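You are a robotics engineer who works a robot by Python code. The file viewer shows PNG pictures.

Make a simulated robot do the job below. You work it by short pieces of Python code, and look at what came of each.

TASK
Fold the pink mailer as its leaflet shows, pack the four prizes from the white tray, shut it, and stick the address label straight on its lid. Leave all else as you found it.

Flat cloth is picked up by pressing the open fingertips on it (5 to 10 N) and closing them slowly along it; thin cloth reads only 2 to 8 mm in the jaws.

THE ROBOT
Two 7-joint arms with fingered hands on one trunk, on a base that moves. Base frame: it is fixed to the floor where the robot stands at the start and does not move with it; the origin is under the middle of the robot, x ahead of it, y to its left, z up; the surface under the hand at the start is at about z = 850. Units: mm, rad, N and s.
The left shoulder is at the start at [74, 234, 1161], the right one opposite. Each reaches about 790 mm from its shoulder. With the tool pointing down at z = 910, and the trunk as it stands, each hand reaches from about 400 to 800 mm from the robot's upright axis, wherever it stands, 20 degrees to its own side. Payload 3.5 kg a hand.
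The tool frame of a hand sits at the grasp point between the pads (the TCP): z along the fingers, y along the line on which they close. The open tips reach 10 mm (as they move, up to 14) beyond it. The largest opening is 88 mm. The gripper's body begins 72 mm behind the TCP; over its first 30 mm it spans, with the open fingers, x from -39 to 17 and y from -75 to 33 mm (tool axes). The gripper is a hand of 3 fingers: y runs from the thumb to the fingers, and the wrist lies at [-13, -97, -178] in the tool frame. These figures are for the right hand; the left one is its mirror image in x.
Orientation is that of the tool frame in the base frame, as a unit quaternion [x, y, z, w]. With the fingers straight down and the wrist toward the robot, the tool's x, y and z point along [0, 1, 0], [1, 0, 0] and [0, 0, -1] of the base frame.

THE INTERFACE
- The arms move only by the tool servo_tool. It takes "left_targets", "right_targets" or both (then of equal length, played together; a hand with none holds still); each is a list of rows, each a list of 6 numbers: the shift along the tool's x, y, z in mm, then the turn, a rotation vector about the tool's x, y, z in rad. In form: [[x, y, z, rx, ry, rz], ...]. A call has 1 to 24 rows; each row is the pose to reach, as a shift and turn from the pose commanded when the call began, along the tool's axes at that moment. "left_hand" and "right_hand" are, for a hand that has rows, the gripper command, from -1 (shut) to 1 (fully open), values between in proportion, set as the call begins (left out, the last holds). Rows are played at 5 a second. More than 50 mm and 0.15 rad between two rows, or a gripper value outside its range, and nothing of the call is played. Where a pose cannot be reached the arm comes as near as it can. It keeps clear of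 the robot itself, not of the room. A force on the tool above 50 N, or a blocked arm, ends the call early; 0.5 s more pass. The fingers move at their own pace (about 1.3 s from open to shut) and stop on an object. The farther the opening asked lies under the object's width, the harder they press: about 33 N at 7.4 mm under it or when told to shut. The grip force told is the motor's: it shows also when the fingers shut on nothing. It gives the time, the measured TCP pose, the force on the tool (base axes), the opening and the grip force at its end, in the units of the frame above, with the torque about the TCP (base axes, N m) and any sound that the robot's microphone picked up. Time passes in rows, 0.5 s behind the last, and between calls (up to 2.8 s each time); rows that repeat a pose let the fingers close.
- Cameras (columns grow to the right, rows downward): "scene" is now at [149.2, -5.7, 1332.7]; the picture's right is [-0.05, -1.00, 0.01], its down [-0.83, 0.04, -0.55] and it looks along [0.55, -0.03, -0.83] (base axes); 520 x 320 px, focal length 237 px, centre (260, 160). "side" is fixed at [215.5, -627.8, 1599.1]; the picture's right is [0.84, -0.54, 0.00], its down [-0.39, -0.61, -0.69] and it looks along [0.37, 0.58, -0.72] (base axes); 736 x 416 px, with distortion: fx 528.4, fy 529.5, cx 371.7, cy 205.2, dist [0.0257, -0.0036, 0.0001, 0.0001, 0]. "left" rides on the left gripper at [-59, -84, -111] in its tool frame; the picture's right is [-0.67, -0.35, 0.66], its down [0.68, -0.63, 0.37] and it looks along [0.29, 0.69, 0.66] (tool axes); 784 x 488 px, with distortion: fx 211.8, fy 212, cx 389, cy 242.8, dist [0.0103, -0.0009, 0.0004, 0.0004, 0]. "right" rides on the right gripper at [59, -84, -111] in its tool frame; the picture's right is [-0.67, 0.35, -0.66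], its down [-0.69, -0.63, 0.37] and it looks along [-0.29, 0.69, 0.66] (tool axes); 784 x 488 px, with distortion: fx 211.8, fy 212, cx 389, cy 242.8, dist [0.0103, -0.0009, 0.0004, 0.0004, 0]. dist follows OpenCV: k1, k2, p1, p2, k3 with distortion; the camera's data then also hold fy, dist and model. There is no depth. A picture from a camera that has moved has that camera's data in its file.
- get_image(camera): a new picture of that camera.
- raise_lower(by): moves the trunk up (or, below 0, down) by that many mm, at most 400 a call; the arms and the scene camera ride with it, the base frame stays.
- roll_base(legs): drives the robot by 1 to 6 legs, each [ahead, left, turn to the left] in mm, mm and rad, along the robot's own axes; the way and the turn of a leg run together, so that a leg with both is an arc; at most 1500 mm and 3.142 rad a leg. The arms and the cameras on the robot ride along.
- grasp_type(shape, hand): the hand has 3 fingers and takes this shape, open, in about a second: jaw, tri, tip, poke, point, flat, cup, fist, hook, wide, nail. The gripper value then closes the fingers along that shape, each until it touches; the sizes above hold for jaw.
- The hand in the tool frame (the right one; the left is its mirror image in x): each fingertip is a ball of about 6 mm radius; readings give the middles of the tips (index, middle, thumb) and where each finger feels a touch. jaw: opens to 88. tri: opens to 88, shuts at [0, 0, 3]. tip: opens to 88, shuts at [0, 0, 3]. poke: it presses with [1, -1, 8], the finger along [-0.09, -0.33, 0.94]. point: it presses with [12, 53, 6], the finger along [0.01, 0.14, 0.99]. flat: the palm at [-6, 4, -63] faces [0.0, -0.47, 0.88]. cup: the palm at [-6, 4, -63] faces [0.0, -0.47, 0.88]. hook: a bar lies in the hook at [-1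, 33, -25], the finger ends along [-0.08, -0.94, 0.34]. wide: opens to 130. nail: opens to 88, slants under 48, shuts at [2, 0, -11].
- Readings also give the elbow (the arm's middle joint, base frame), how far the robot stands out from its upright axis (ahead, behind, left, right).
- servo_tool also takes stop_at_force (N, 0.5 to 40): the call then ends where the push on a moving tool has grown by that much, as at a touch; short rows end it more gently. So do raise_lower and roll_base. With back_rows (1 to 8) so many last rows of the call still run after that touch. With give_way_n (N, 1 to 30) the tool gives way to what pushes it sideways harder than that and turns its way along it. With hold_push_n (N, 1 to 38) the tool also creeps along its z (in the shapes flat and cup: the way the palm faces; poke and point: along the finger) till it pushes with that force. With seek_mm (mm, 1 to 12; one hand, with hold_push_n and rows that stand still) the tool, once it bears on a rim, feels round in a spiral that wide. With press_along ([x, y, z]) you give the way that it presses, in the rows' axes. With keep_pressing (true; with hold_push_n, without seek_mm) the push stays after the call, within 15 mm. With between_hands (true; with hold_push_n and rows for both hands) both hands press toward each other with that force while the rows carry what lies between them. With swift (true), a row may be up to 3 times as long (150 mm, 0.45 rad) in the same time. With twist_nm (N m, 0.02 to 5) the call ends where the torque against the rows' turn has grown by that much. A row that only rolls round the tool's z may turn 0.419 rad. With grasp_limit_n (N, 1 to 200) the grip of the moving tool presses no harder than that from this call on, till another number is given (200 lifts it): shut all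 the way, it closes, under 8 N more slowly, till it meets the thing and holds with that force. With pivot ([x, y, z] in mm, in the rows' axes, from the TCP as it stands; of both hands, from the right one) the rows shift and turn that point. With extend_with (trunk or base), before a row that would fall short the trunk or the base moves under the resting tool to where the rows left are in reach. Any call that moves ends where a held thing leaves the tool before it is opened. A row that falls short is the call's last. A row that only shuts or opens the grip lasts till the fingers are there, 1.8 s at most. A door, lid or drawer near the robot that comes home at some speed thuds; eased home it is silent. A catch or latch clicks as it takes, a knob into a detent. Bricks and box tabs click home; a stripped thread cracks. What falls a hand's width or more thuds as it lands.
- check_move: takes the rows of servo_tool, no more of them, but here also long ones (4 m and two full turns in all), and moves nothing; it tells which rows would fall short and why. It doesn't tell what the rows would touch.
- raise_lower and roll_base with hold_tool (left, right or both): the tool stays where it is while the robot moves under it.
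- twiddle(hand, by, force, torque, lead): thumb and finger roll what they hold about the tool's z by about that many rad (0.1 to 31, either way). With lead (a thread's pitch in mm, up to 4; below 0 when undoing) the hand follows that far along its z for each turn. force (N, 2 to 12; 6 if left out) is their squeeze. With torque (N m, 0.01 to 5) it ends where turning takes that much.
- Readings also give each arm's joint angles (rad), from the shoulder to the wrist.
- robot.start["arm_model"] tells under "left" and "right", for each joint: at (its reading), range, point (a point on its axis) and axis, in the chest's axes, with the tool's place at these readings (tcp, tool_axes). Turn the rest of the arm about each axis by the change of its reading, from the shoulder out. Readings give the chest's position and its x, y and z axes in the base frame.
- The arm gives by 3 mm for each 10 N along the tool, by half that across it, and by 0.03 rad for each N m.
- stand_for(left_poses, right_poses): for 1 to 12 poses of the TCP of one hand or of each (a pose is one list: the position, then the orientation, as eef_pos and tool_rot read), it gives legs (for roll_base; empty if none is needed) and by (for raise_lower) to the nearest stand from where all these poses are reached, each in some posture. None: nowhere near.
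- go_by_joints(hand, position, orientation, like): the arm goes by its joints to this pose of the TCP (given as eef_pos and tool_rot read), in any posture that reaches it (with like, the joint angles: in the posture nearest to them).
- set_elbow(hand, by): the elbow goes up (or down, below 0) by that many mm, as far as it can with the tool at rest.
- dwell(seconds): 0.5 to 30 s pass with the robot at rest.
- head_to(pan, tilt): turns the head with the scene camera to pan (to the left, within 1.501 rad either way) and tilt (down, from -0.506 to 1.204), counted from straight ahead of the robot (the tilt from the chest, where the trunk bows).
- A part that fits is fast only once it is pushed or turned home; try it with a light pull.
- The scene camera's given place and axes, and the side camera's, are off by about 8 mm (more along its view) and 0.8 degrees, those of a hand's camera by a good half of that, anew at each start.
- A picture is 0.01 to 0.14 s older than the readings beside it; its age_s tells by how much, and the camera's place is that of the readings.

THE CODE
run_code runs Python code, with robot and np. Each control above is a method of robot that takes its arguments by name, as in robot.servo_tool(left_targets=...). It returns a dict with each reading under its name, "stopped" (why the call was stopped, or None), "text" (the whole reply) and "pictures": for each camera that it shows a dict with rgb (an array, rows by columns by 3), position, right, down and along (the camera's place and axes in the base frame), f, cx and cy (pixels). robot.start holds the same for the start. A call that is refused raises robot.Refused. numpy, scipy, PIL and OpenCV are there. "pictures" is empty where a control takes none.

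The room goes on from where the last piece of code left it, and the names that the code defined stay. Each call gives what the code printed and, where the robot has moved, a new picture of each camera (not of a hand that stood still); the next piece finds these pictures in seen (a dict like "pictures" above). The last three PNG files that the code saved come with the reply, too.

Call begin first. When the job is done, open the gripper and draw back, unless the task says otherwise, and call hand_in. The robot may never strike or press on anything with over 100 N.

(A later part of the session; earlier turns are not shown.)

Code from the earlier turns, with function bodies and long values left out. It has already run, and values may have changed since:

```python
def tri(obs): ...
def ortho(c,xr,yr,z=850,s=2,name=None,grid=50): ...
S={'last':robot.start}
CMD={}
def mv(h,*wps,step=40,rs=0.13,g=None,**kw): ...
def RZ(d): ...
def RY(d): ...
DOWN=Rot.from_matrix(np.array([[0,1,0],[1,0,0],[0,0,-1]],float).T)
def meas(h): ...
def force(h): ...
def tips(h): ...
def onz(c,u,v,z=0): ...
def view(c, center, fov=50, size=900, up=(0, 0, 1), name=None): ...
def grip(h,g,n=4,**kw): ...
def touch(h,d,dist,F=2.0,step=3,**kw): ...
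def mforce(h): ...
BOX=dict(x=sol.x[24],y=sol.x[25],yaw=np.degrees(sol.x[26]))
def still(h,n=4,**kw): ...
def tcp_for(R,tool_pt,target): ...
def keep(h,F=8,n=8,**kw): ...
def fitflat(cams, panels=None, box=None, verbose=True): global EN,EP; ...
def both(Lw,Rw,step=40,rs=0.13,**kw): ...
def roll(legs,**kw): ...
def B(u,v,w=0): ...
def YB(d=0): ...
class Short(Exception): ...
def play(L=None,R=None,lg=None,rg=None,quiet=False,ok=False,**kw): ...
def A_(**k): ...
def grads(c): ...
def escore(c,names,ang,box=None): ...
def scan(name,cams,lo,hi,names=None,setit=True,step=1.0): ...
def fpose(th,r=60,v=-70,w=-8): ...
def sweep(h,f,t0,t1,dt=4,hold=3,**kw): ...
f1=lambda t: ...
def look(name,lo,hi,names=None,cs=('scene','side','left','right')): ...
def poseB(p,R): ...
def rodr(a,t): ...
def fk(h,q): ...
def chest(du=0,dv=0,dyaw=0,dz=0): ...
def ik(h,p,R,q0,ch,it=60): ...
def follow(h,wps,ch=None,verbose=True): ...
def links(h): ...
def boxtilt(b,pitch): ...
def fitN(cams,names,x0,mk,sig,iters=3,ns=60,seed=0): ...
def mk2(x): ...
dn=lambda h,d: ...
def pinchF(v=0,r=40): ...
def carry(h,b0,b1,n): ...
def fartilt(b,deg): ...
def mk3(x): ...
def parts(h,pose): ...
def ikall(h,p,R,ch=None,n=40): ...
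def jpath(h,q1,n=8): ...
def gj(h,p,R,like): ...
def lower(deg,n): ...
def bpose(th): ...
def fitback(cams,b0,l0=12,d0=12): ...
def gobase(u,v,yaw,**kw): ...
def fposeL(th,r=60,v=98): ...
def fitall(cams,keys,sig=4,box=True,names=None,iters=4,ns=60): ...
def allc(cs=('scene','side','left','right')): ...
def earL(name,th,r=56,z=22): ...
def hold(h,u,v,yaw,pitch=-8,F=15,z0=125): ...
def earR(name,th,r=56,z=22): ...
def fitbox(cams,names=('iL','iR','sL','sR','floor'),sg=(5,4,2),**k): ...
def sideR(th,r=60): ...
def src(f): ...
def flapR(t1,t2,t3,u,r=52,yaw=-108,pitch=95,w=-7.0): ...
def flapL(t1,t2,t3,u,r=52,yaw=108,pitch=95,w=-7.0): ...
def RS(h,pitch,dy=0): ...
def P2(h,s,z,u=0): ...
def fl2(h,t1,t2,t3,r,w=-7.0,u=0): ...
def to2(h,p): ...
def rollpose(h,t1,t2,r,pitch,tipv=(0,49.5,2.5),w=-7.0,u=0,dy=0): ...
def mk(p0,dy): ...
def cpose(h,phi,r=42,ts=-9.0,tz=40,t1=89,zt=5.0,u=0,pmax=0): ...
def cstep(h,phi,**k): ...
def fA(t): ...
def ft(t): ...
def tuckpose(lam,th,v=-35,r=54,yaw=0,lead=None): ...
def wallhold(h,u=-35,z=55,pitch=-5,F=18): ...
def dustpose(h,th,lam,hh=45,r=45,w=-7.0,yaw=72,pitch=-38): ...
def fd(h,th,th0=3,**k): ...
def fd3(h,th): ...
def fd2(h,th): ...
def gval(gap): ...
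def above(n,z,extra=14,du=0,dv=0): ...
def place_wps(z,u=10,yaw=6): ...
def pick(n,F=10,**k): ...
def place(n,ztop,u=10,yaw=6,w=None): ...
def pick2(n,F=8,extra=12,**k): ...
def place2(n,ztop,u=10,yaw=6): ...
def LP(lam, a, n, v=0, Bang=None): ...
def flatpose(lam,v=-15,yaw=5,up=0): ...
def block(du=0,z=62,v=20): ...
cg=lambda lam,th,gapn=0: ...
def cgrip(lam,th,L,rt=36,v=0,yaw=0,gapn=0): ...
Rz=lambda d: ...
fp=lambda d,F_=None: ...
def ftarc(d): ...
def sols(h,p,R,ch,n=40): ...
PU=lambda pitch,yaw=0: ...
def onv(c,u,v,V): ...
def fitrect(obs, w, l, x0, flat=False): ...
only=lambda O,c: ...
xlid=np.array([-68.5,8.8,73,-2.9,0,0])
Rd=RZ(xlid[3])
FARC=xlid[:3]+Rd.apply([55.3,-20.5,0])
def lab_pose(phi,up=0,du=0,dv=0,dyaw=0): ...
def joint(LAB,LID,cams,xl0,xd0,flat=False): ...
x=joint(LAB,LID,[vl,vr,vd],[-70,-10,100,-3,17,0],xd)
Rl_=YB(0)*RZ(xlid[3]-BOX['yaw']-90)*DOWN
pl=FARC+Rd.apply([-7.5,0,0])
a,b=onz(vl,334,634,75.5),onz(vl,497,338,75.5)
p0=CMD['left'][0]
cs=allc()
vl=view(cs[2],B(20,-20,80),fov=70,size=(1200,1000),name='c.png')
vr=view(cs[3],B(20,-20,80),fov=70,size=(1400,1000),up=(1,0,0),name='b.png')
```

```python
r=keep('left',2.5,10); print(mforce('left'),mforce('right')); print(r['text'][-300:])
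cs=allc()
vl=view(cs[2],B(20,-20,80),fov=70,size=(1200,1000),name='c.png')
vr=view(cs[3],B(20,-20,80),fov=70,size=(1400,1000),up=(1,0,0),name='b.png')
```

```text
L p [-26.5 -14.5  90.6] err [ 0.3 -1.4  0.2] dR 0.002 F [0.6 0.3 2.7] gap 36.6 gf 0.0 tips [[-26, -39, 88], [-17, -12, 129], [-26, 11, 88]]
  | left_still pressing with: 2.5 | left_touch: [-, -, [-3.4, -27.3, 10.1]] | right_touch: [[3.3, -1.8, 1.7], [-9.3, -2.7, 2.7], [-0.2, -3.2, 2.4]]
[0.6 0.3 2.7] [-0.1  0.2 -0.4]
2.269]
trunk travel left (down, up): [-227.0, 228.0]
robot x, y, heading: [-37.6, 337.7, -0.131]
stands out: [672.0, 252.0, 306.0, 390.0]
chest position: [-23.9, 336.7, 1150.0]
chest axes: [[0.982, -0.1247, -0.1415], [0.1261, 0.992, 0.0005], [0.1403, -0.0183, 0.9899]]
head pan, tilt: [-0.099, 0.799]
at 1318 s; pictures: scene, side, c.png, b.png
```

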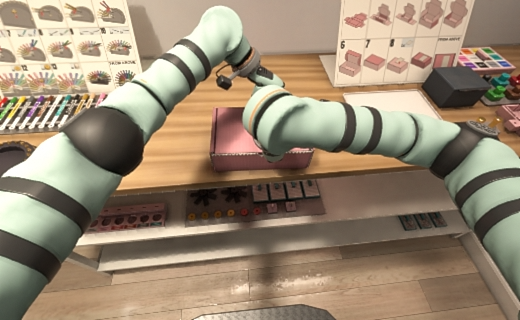

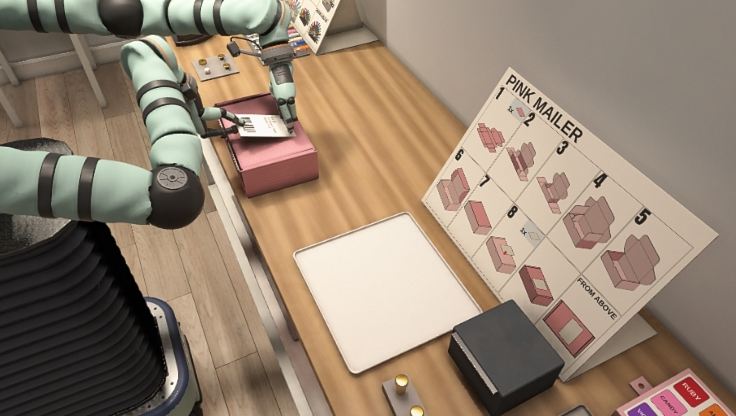

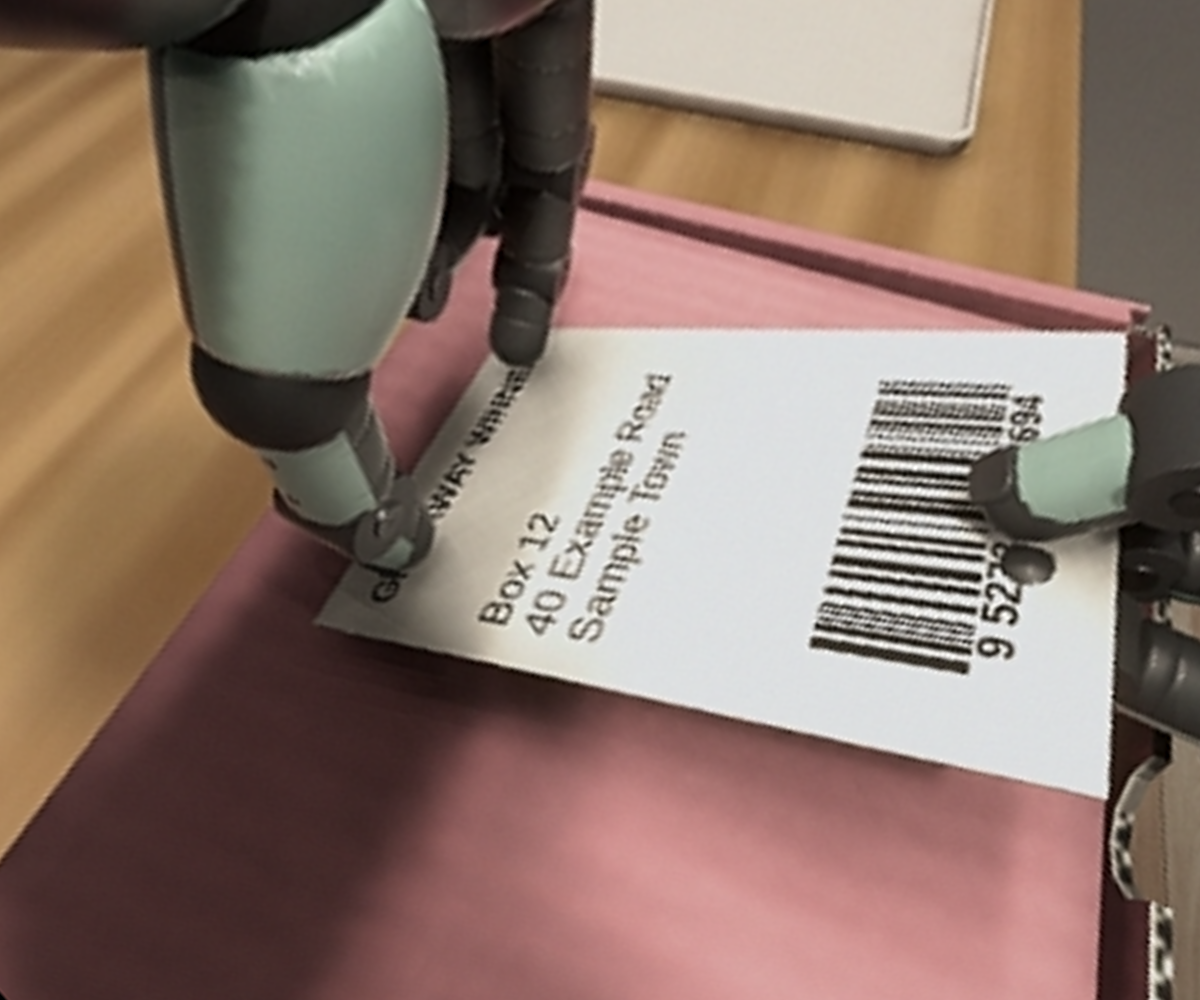

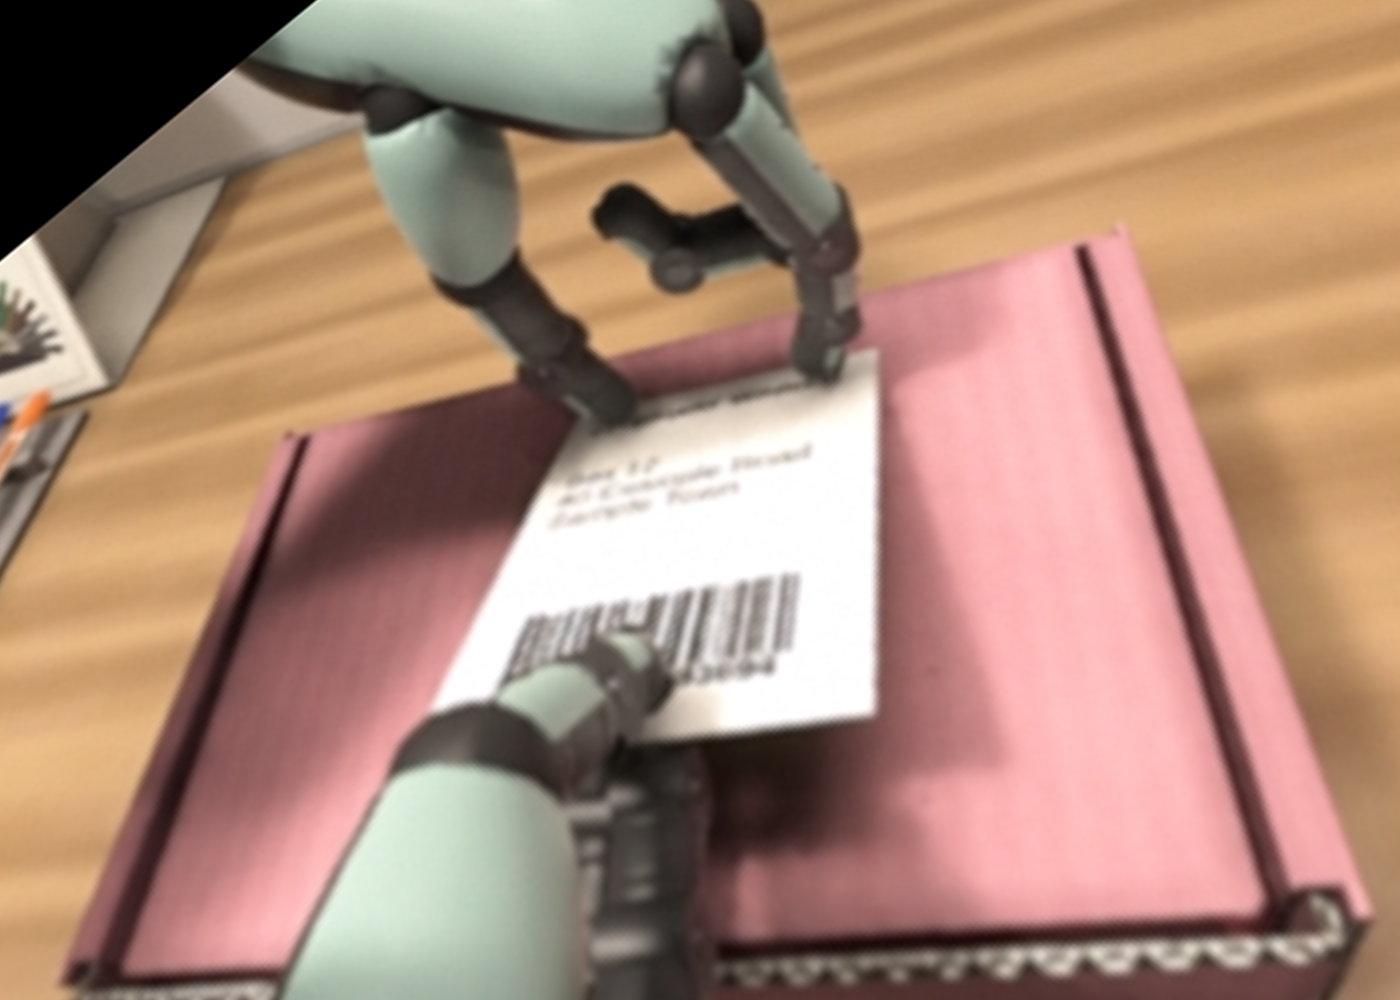

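```python
p,R=meas('left'); th=p+R.apply([0,-25,9]); R2=RZ(xlid[3]-90)*RY(2.0)*DOWN
r=mv('left',(tcp_for(R2,[0,-25,9],th),R2),step=2,rs=0.02)
r=keep('left',3.5,8); print(mforce('left'),mforce('right'))
```

```text
L p [-27.2 -14.5  90.9] err [-0.6  0.3  1.1] dR 0.011 F [ 1.6 -1.   4.5] gap 34.6 gf 0.0 tips [[-28, -39, 88], [-19, -13, 130], [-26, 11, 89]]
  | left_touch: [[-1.6, 26.2, 9.9], -, -] | right_touch: [[2.8, -2.3, 1.5], [-9.4, -2.5, 2.3], [0.5, -2.6, 2.1]]
L p [-27.6 -14.2  90.7] err [-1.   0.5  0.9] dR 0.009 F [ 1.2 -0.3  3.9] gap 36.9 gf 0.1 tips [[-29, -38, 87], [-19, -13, 130], [-26, 9, 89]]
  | left_still pressing with: 3.5 | left_touch: [[-3.1, 26.2, 9.5], -, -] | right_touch: [[3.2, -1.6, 1.6], [-9.6, -2.0, 1.2], [-0.3, -2.5, 2.0]]
[ 1.2 -0.3  3.9] [-0.9  0.  -0.4]
at 1320 s; pictures: scene, side
```

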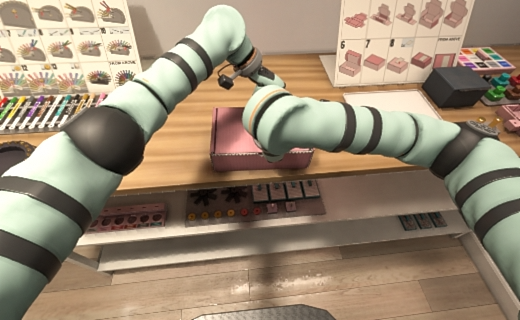

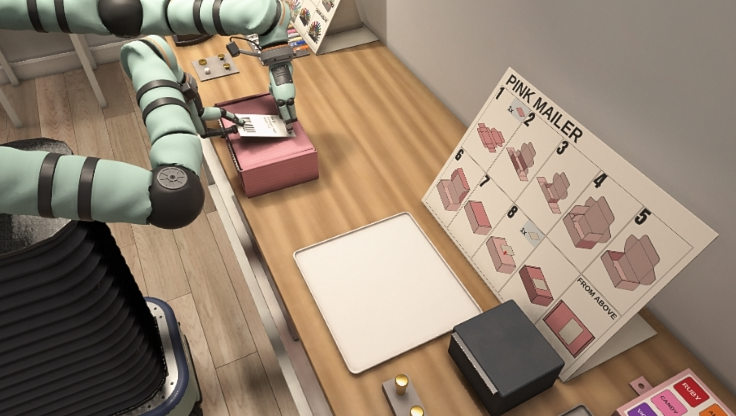

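```python
p,R=CMD['left']; print(p,meas('left')[0])
R2=RZ(xlid[3]-90)*RY(0.7)*DOWN
r=mv('left',(np.array([-27,-14.4,89.6]),R2),step=2,rs=0.02)
r=keep('left',4,8); print(mforce('left'),mforce('right'))
cs=allc()
vl=view(cs[2],B(20,-20,80),fov=70,size=(1200,1000),name='c.png')
vr=view(cs[3],B(20,-20,80),fov=70,size=(1400,1000),up=(1,0,0),name='b.png')
```

```text
[-27.6 -14.2  90.7] [-27.6 -14.2  90.7]
L p [-27.7 -15.5  90.1] err [-0.7 -1.1  0.5] dR 0.006 F [0.2 0.3 7.1] gap 35.4 gf 0.1 tips [[-29, -40, 87], [-19, -14, 129], [-26, 8, 88]]
  | left_touch: [[-2.9, 26.3, 10.1], -, -] | right_touch: [[2.6, -1.9, 1.6], [-9.4, -2.1, 2.3], [0.3, -3.0, 2.2]]
L p [-27.  -14.   88.5] err [-0.   0.4 -1.1] dR 0.004 F [ 0.1 -0.1  4.2] gap 36.0 gf 0.0 tips [[-28, -38, 85], [-18, -12, 127], [-26, 9, 86]]
  | left_still pressing with: 4 | left_touch: [[-3.4, 26.0, 10.2], -, [-2.4, -28.1, 10.5]] | right_touch: [[2.8, -1.7, 1.6], [-9.3, -2.3, 2.4], [0.3, -2.8, 2.0]]
[ 0.1 -0.1  4.2] [-0.4 -0.  -0.3]
at 1323 s; pictures: scene, side, c.png, b.png
```

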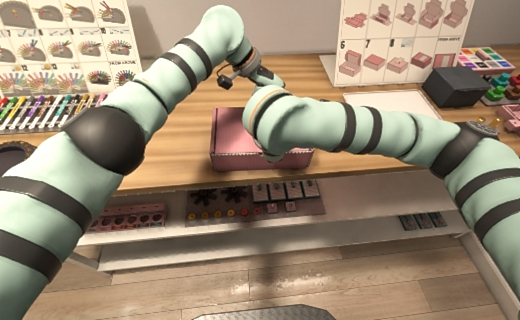

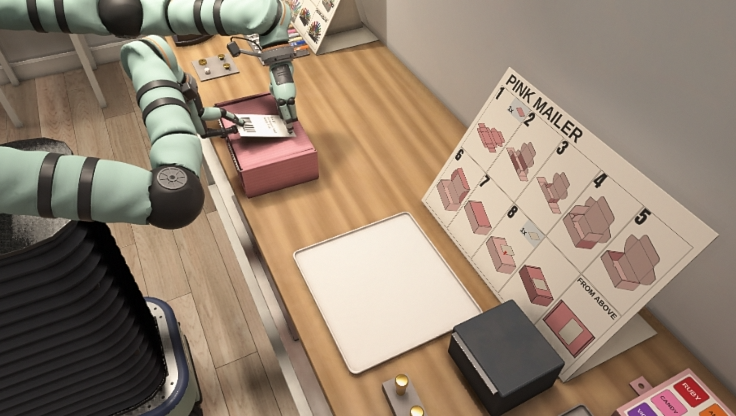

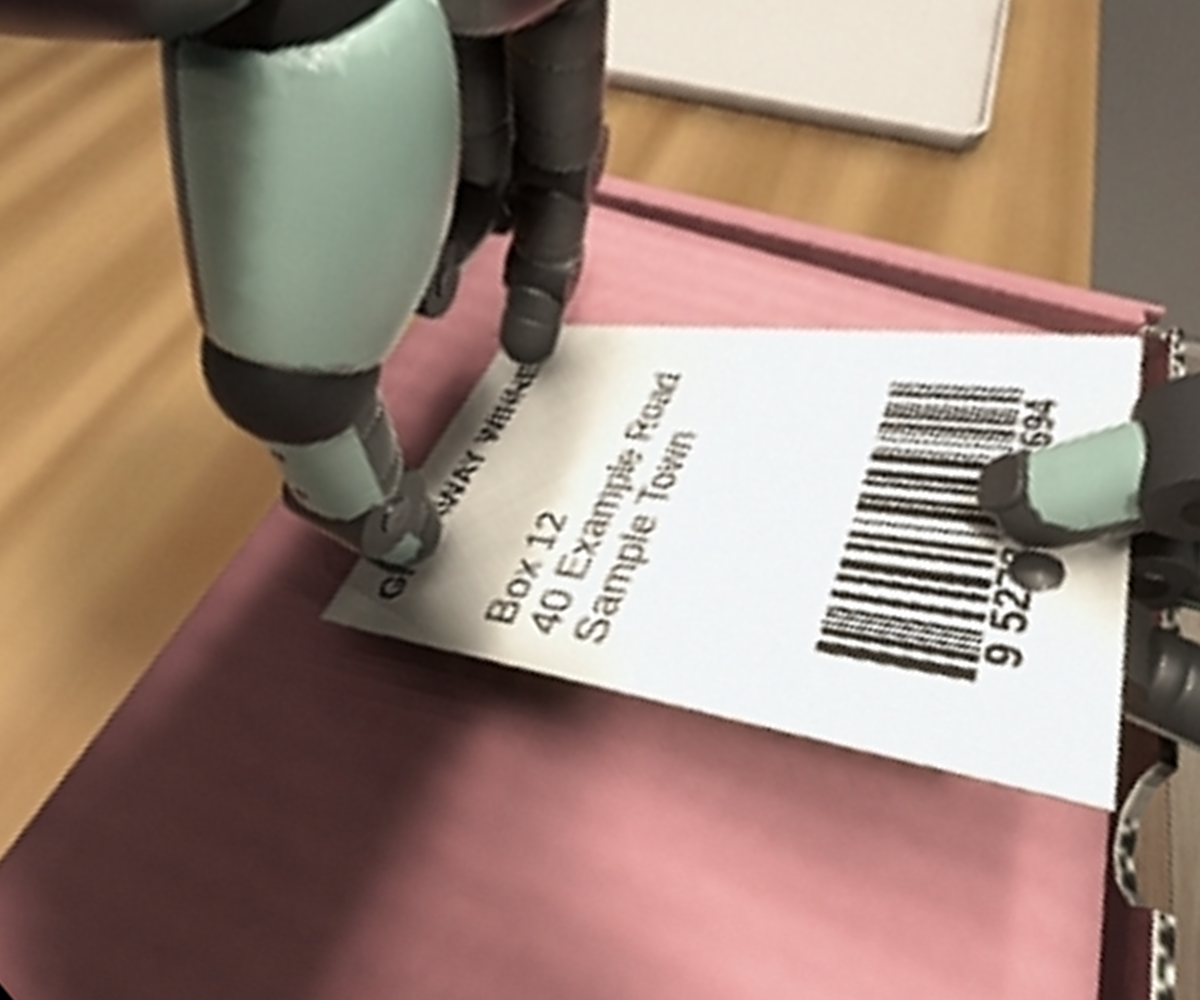

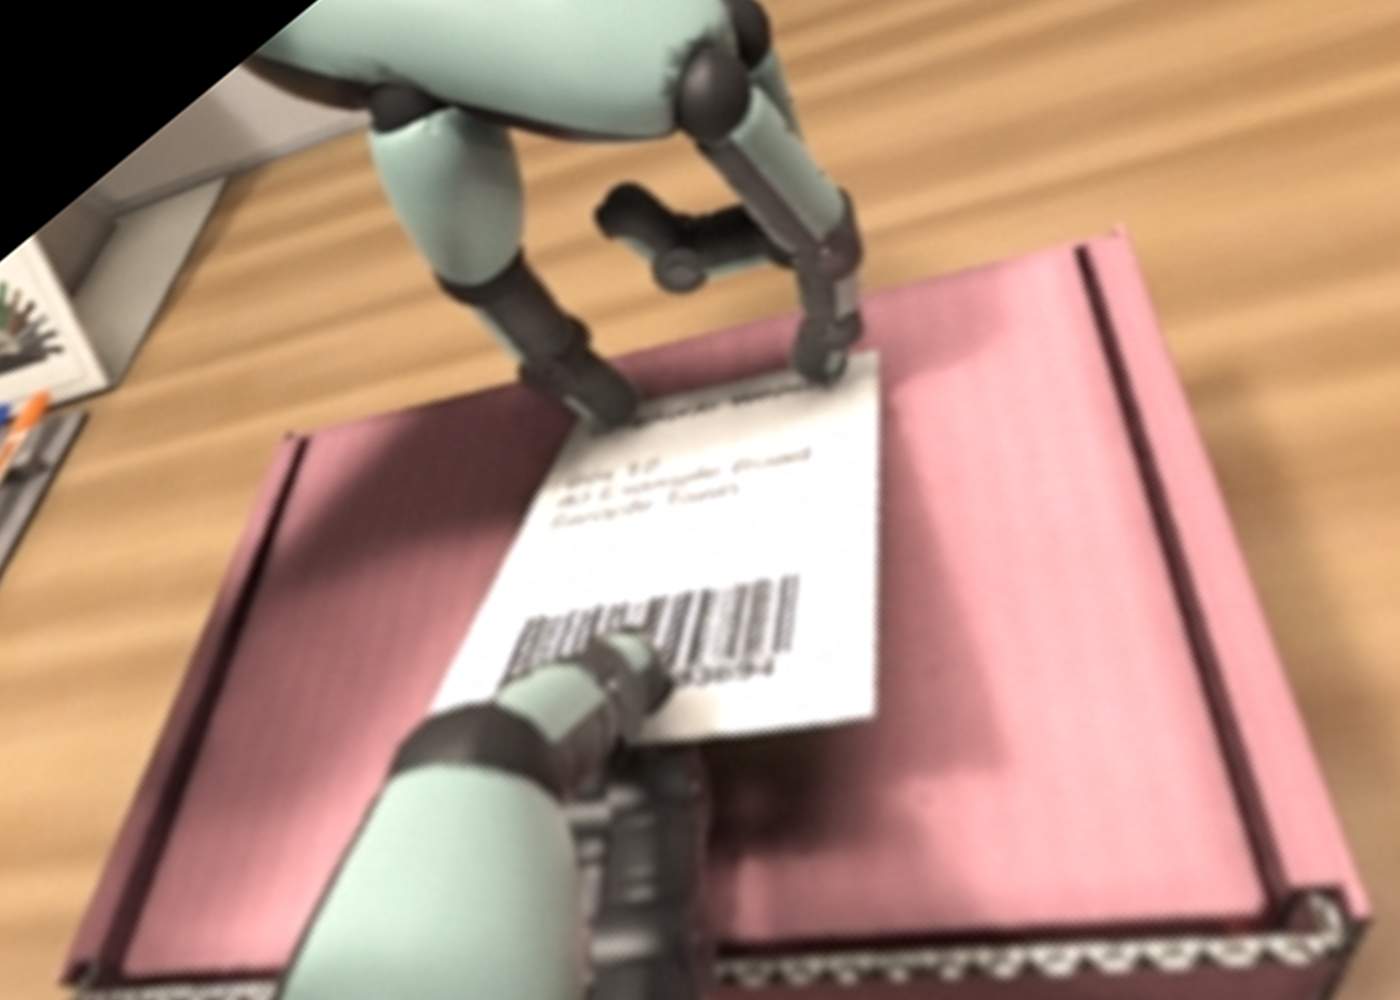

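```python
p,R=CMD['right']
r=grip('right',gval(8),4,ok=True)
CMD['right']=(p,R)
r=mv('right',(p+Rd.apply([-10,0,0]),R),step=2,ok=True); print(mforce('left') if 'left_mean force' in S['last'] else force('left'))
cs=allc()
vl=view(cs[2],B(20,-20,80),fov=80,size=(1200,1000),name='c.png')
vr=view(cs[3],B(20,-20,80),fov=70,size=(1400,1000),up=(1,0,0),name='b.png')
```

```text
R p [-119.6   -9.1  107.1] err [-2.  -0.1  1.6] dR 0.004 F [-0.3  0.  -0.2] gap 4.6 gf 0.0 tips [[-119, -11, 101], [-119, 0, 100], [-115, -9, 114]]
  | left_still pressing with: 4 | left_touch: [[-1.5, 26.4, 9.9], -, -] | right_touch: [[0.2, 2.1, 2.1], -, -]
R p [-129.    -8.6  105.4] err [-1.4 -0.2 -0.1] dR 0.004 F [-0.1 -0.1 -1. ] gap 5.0 gf 0.0 tips [[-129, -11, 100], [-128, 1, 98], [-124, -9, 112]]
  | left_still pressing with: 4 | left_touch: [[-1.8, 26.4, 10.4], -, -] | right_touch: [[2.3, 0.1, 1.9], -, -]
[-0.7  0.2  3.2]
at 1327 s; pictures: scene, right, side, c.png, b.png
```

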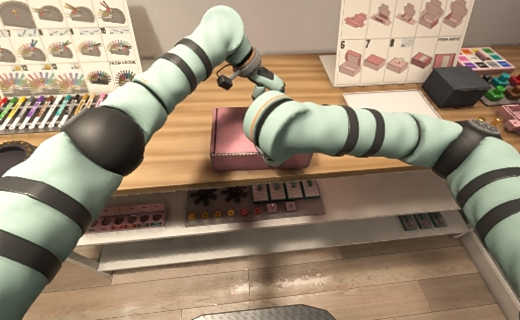

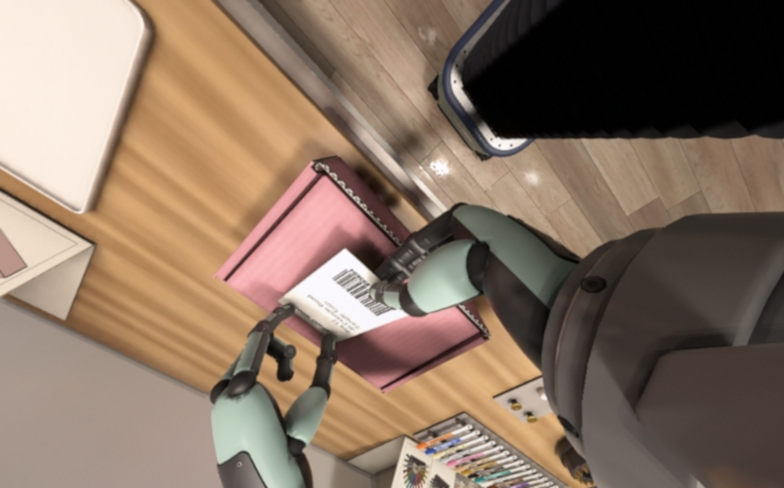

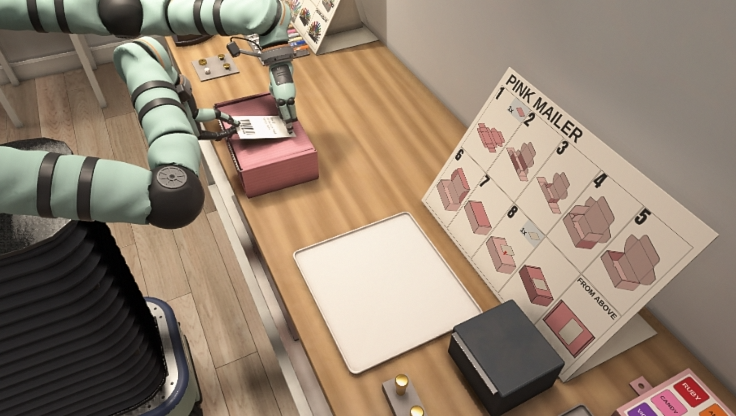

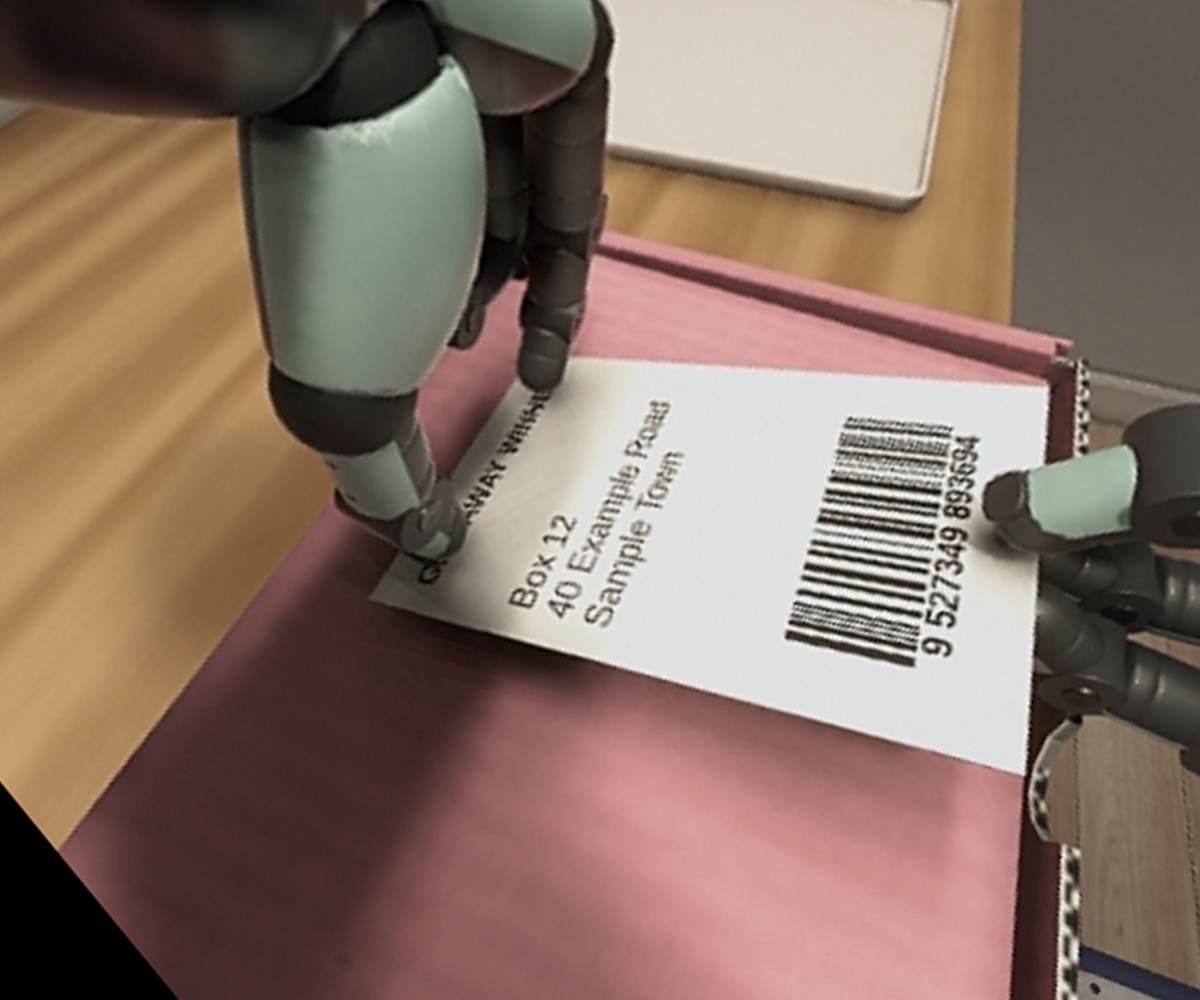

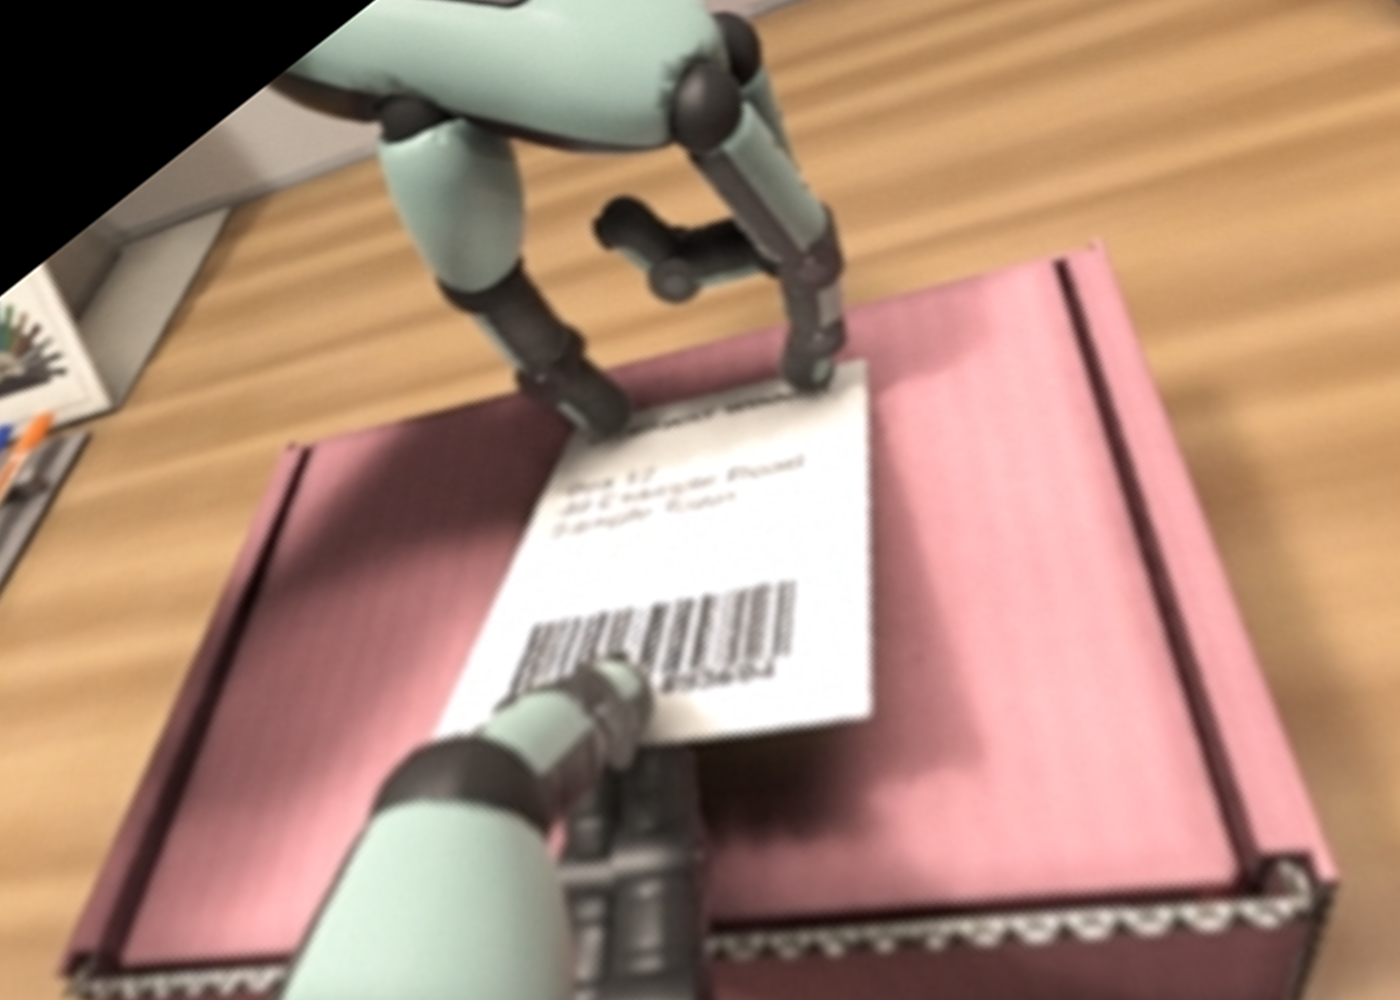

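```python
LAB={'FL':[(vl,368,599)],'FR':[(vr,866,359)],'NR':[(vl,1048,381),(vr,872,717)],'NL':[(vl,1025,776)]}
LID={'FL':[(vr,311,447)],'NL':[(vr,119,967)],'FR':[(vr,1054,260)],'NR':[(vr,1236,888)]}
x2=joint(LAB,LID,[vl,vr],x[:6],x[6:12])
# directions in the left picture alone
def dirz(c,a,b,z): 
    A,Bq=onz(c,*a,z),onz(c,*b,z); d=Bq-A; return np.degrees(np.arctan2(d[1],d[0]))
print('label near edge',dirz(vl,(1048,381),(1025,776),106)-90,'lid front edge',dirz(vl,(1024,790),(1009,998),70)-90,'lid back',dirz(vl,(335,503),(60,850),74)-90,'label far',dirz(vl,(520,377),(368,599),75)-90)
```

```text
label [-71.2 -11.2  89.3  -2.5  14.8  -1.6] lid [-69.7  10.3  74.8  -3.   -2.4  -0.1 143.1 210.3] rms 0.18
far edge in lid [ 54.9 -21.2  -2.5] centre [  0.3 -21.7  14.5] rel [ 0.5 17.2 -1.4]
label near edge -2.7086132895261272 lid front edge -3.414246080571843 lid back -3.9051390210808137 label far -3.5362892055061934
at 1327 s; pictures: none, as the robot has not moved
```

```python
p,R=CMD['right']
r=mv('right',(p+Rd.apply([-22,0,0]),R),step=1.5,ok=True); print(r['text'][-200:])
cs=allc()
vl=view(cs[2],B(20,-20,80),fov=80,size=(1200,1000),name='c.png')
vr=view(cs[3],B(20,-20,80),fov=70,size=(1400,1000),up=(1,0,0),name='b.png')
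```

```text
R p [-150.3   -7.7  106.4] err [-0.1 -0.3  0.9] dR 0.002 F [-0.1 -0.8  0.6] gap 8.6 gf 0.2 tips [[-152, -13, 97], [-150, 1, 97], [-145, -8, 114]]
  | left_still pressing with: 4 | left_touch: [[-2.9, 26.4, 10.2], -, -]
ands out: [671.0, 252.0, 307.0, 391.0]
chest position: [-22.9, 336.8, 1149.3]
chest axes: [[0.9821, -0.1247, -0.1413], [0.1261, 0.992, 0.0006], [0.1401, -0.0184, 0.99]]
head pan, tilt: [-0.099, 0.799]
at 1330 s; pictures: scene, right, left, side, c.png, b.png
```

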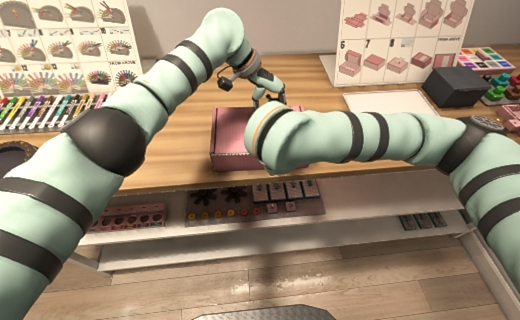

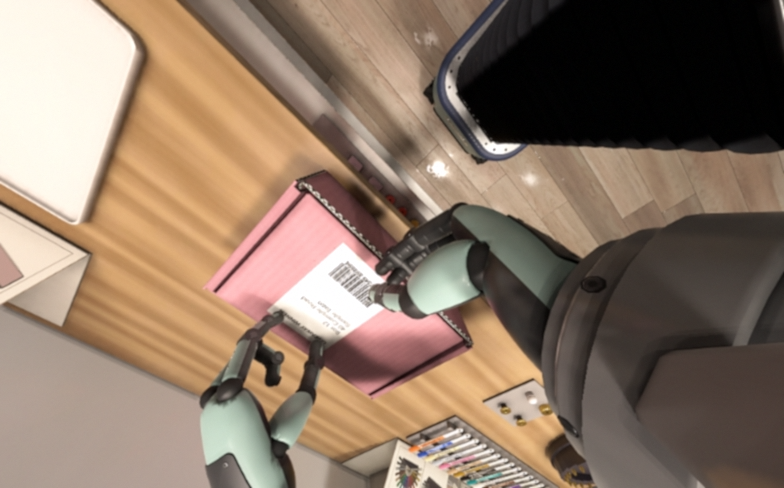

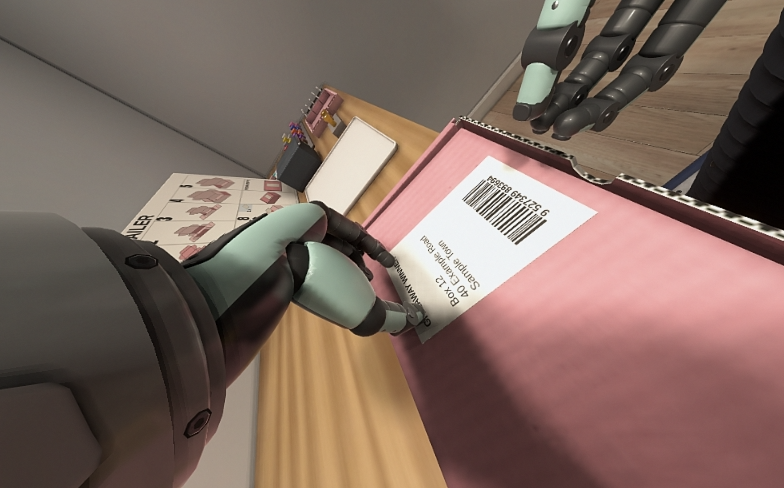

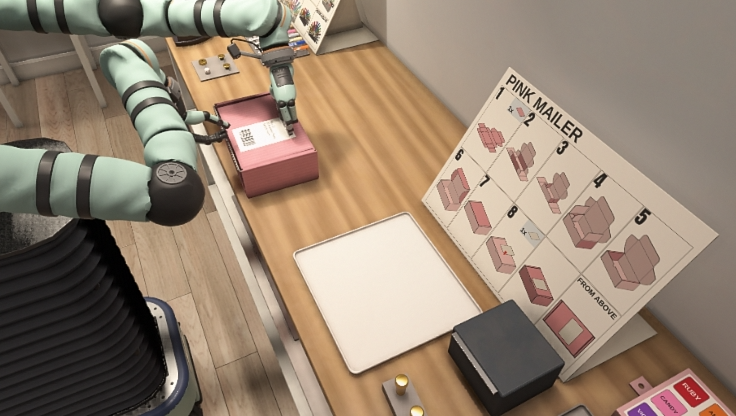

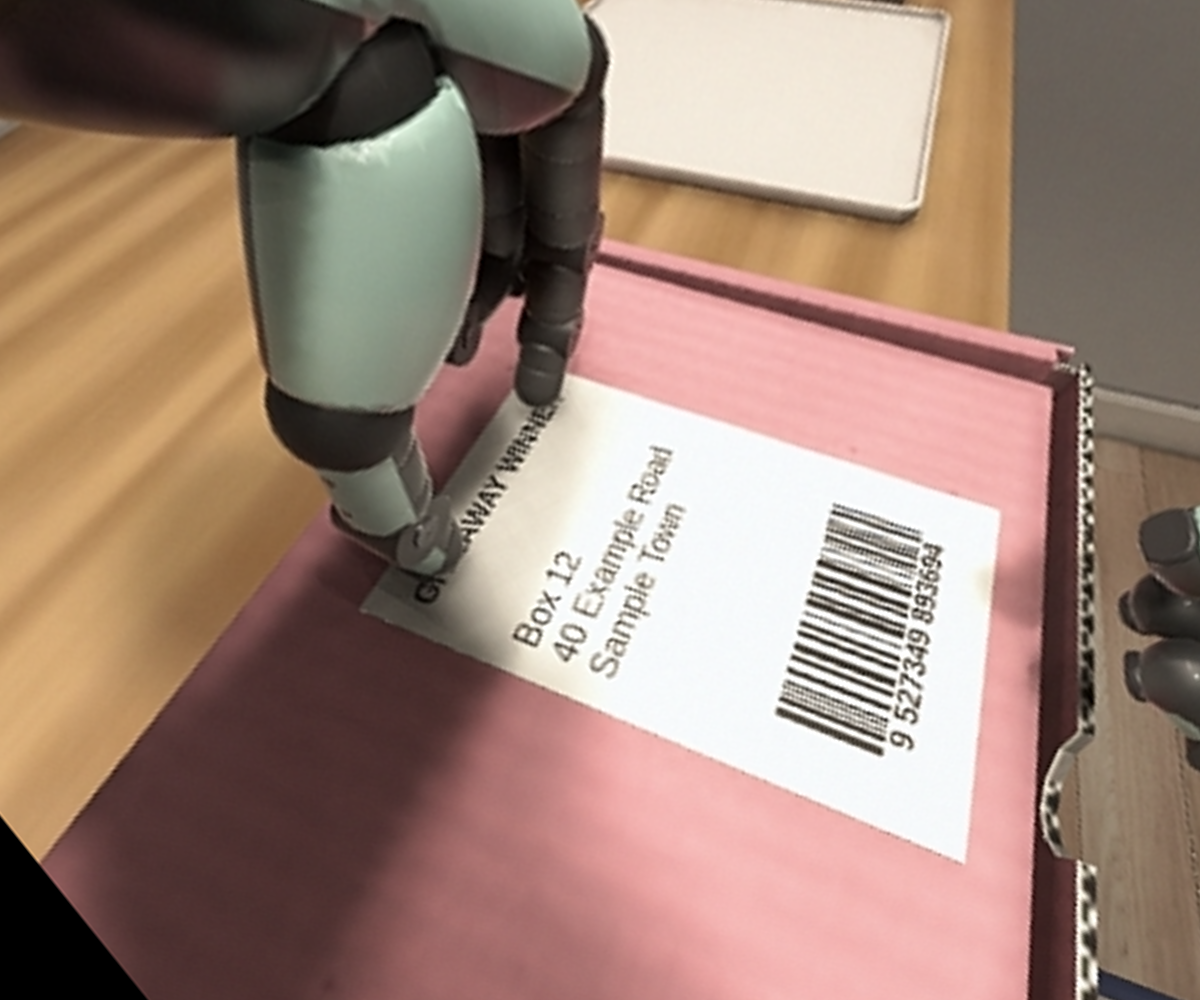

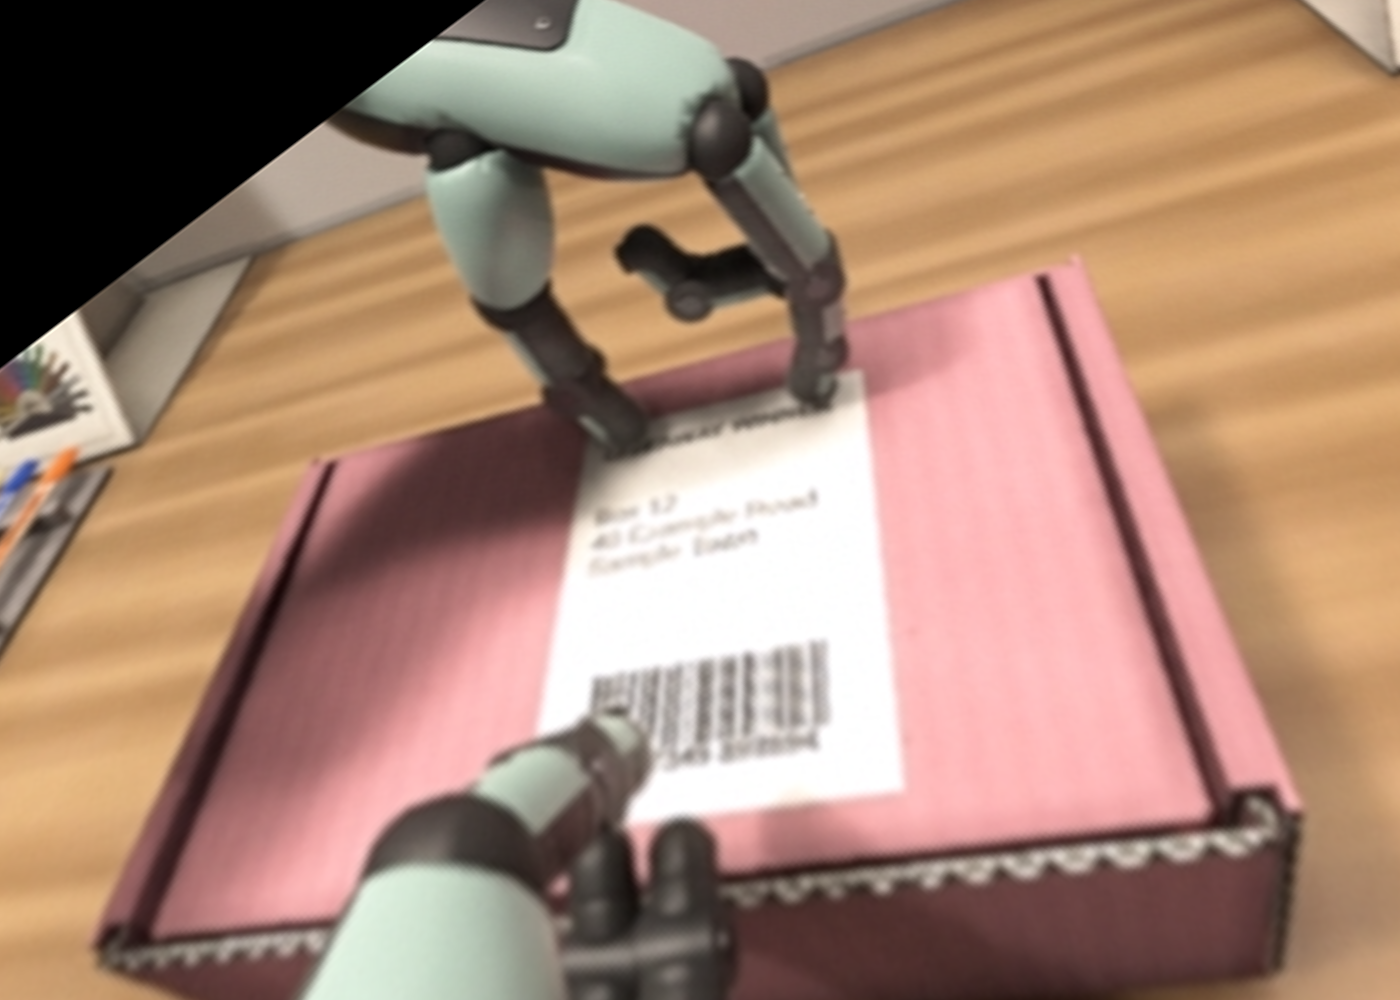

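```python
p,R=CMD['right']
r=mv('right',(p+[-15,0,15],R),(p+[-15,-60,70],R),step=12)
p,R=meas('left'); CMD['left']=(p,R)
r=mv('left',(p+[0,0,12],R),step=3)
r=mv('left',(p+[20,30,70],R),step=15)
cs=allc()
ortho(cs[2],(-170,30),(-130,150),z=73,s=4,name='a.png',grid=0)
ortho(cs[3],(-170,30),(-130,150),z=73,s=4,name='b.png',grid=0)
```

```text
R p [-167.5  -69.5  175.9] err [-2.3 -2.   0.1] dR 0.001 F [-0.1  0.2  0.4] gap 8.6 gf 0.0 tips [[-169, -75, 166], [-167, -61, 166], [-162, -70, 184]]
  | left_still pressing with: 4 | left_touch: [[-2.9, 25.2, 10.4], -, -]
L p [-27.4 -16.5  95.8] err [-1.8 -0.9 -2.8] dR 0.003 F [ 0.   0.7 -0.8] gap 35.4 gf 0.1 tips [[-29, -41, 92], [-19, -15, 135], [-26, 9, 93]]
L p [ -6.4  15.1 154.2] err [-0.9  0.7 -2.4] dR 0.004 F [-0.4  0.1  0. ] gap 35.4 gf 0.0 tips [[-8, -9, 151], [2, 17, 193], [-5, 40, 151]]
at 1335 s; pictures: scene, right, left, side, a.png, b.png
```

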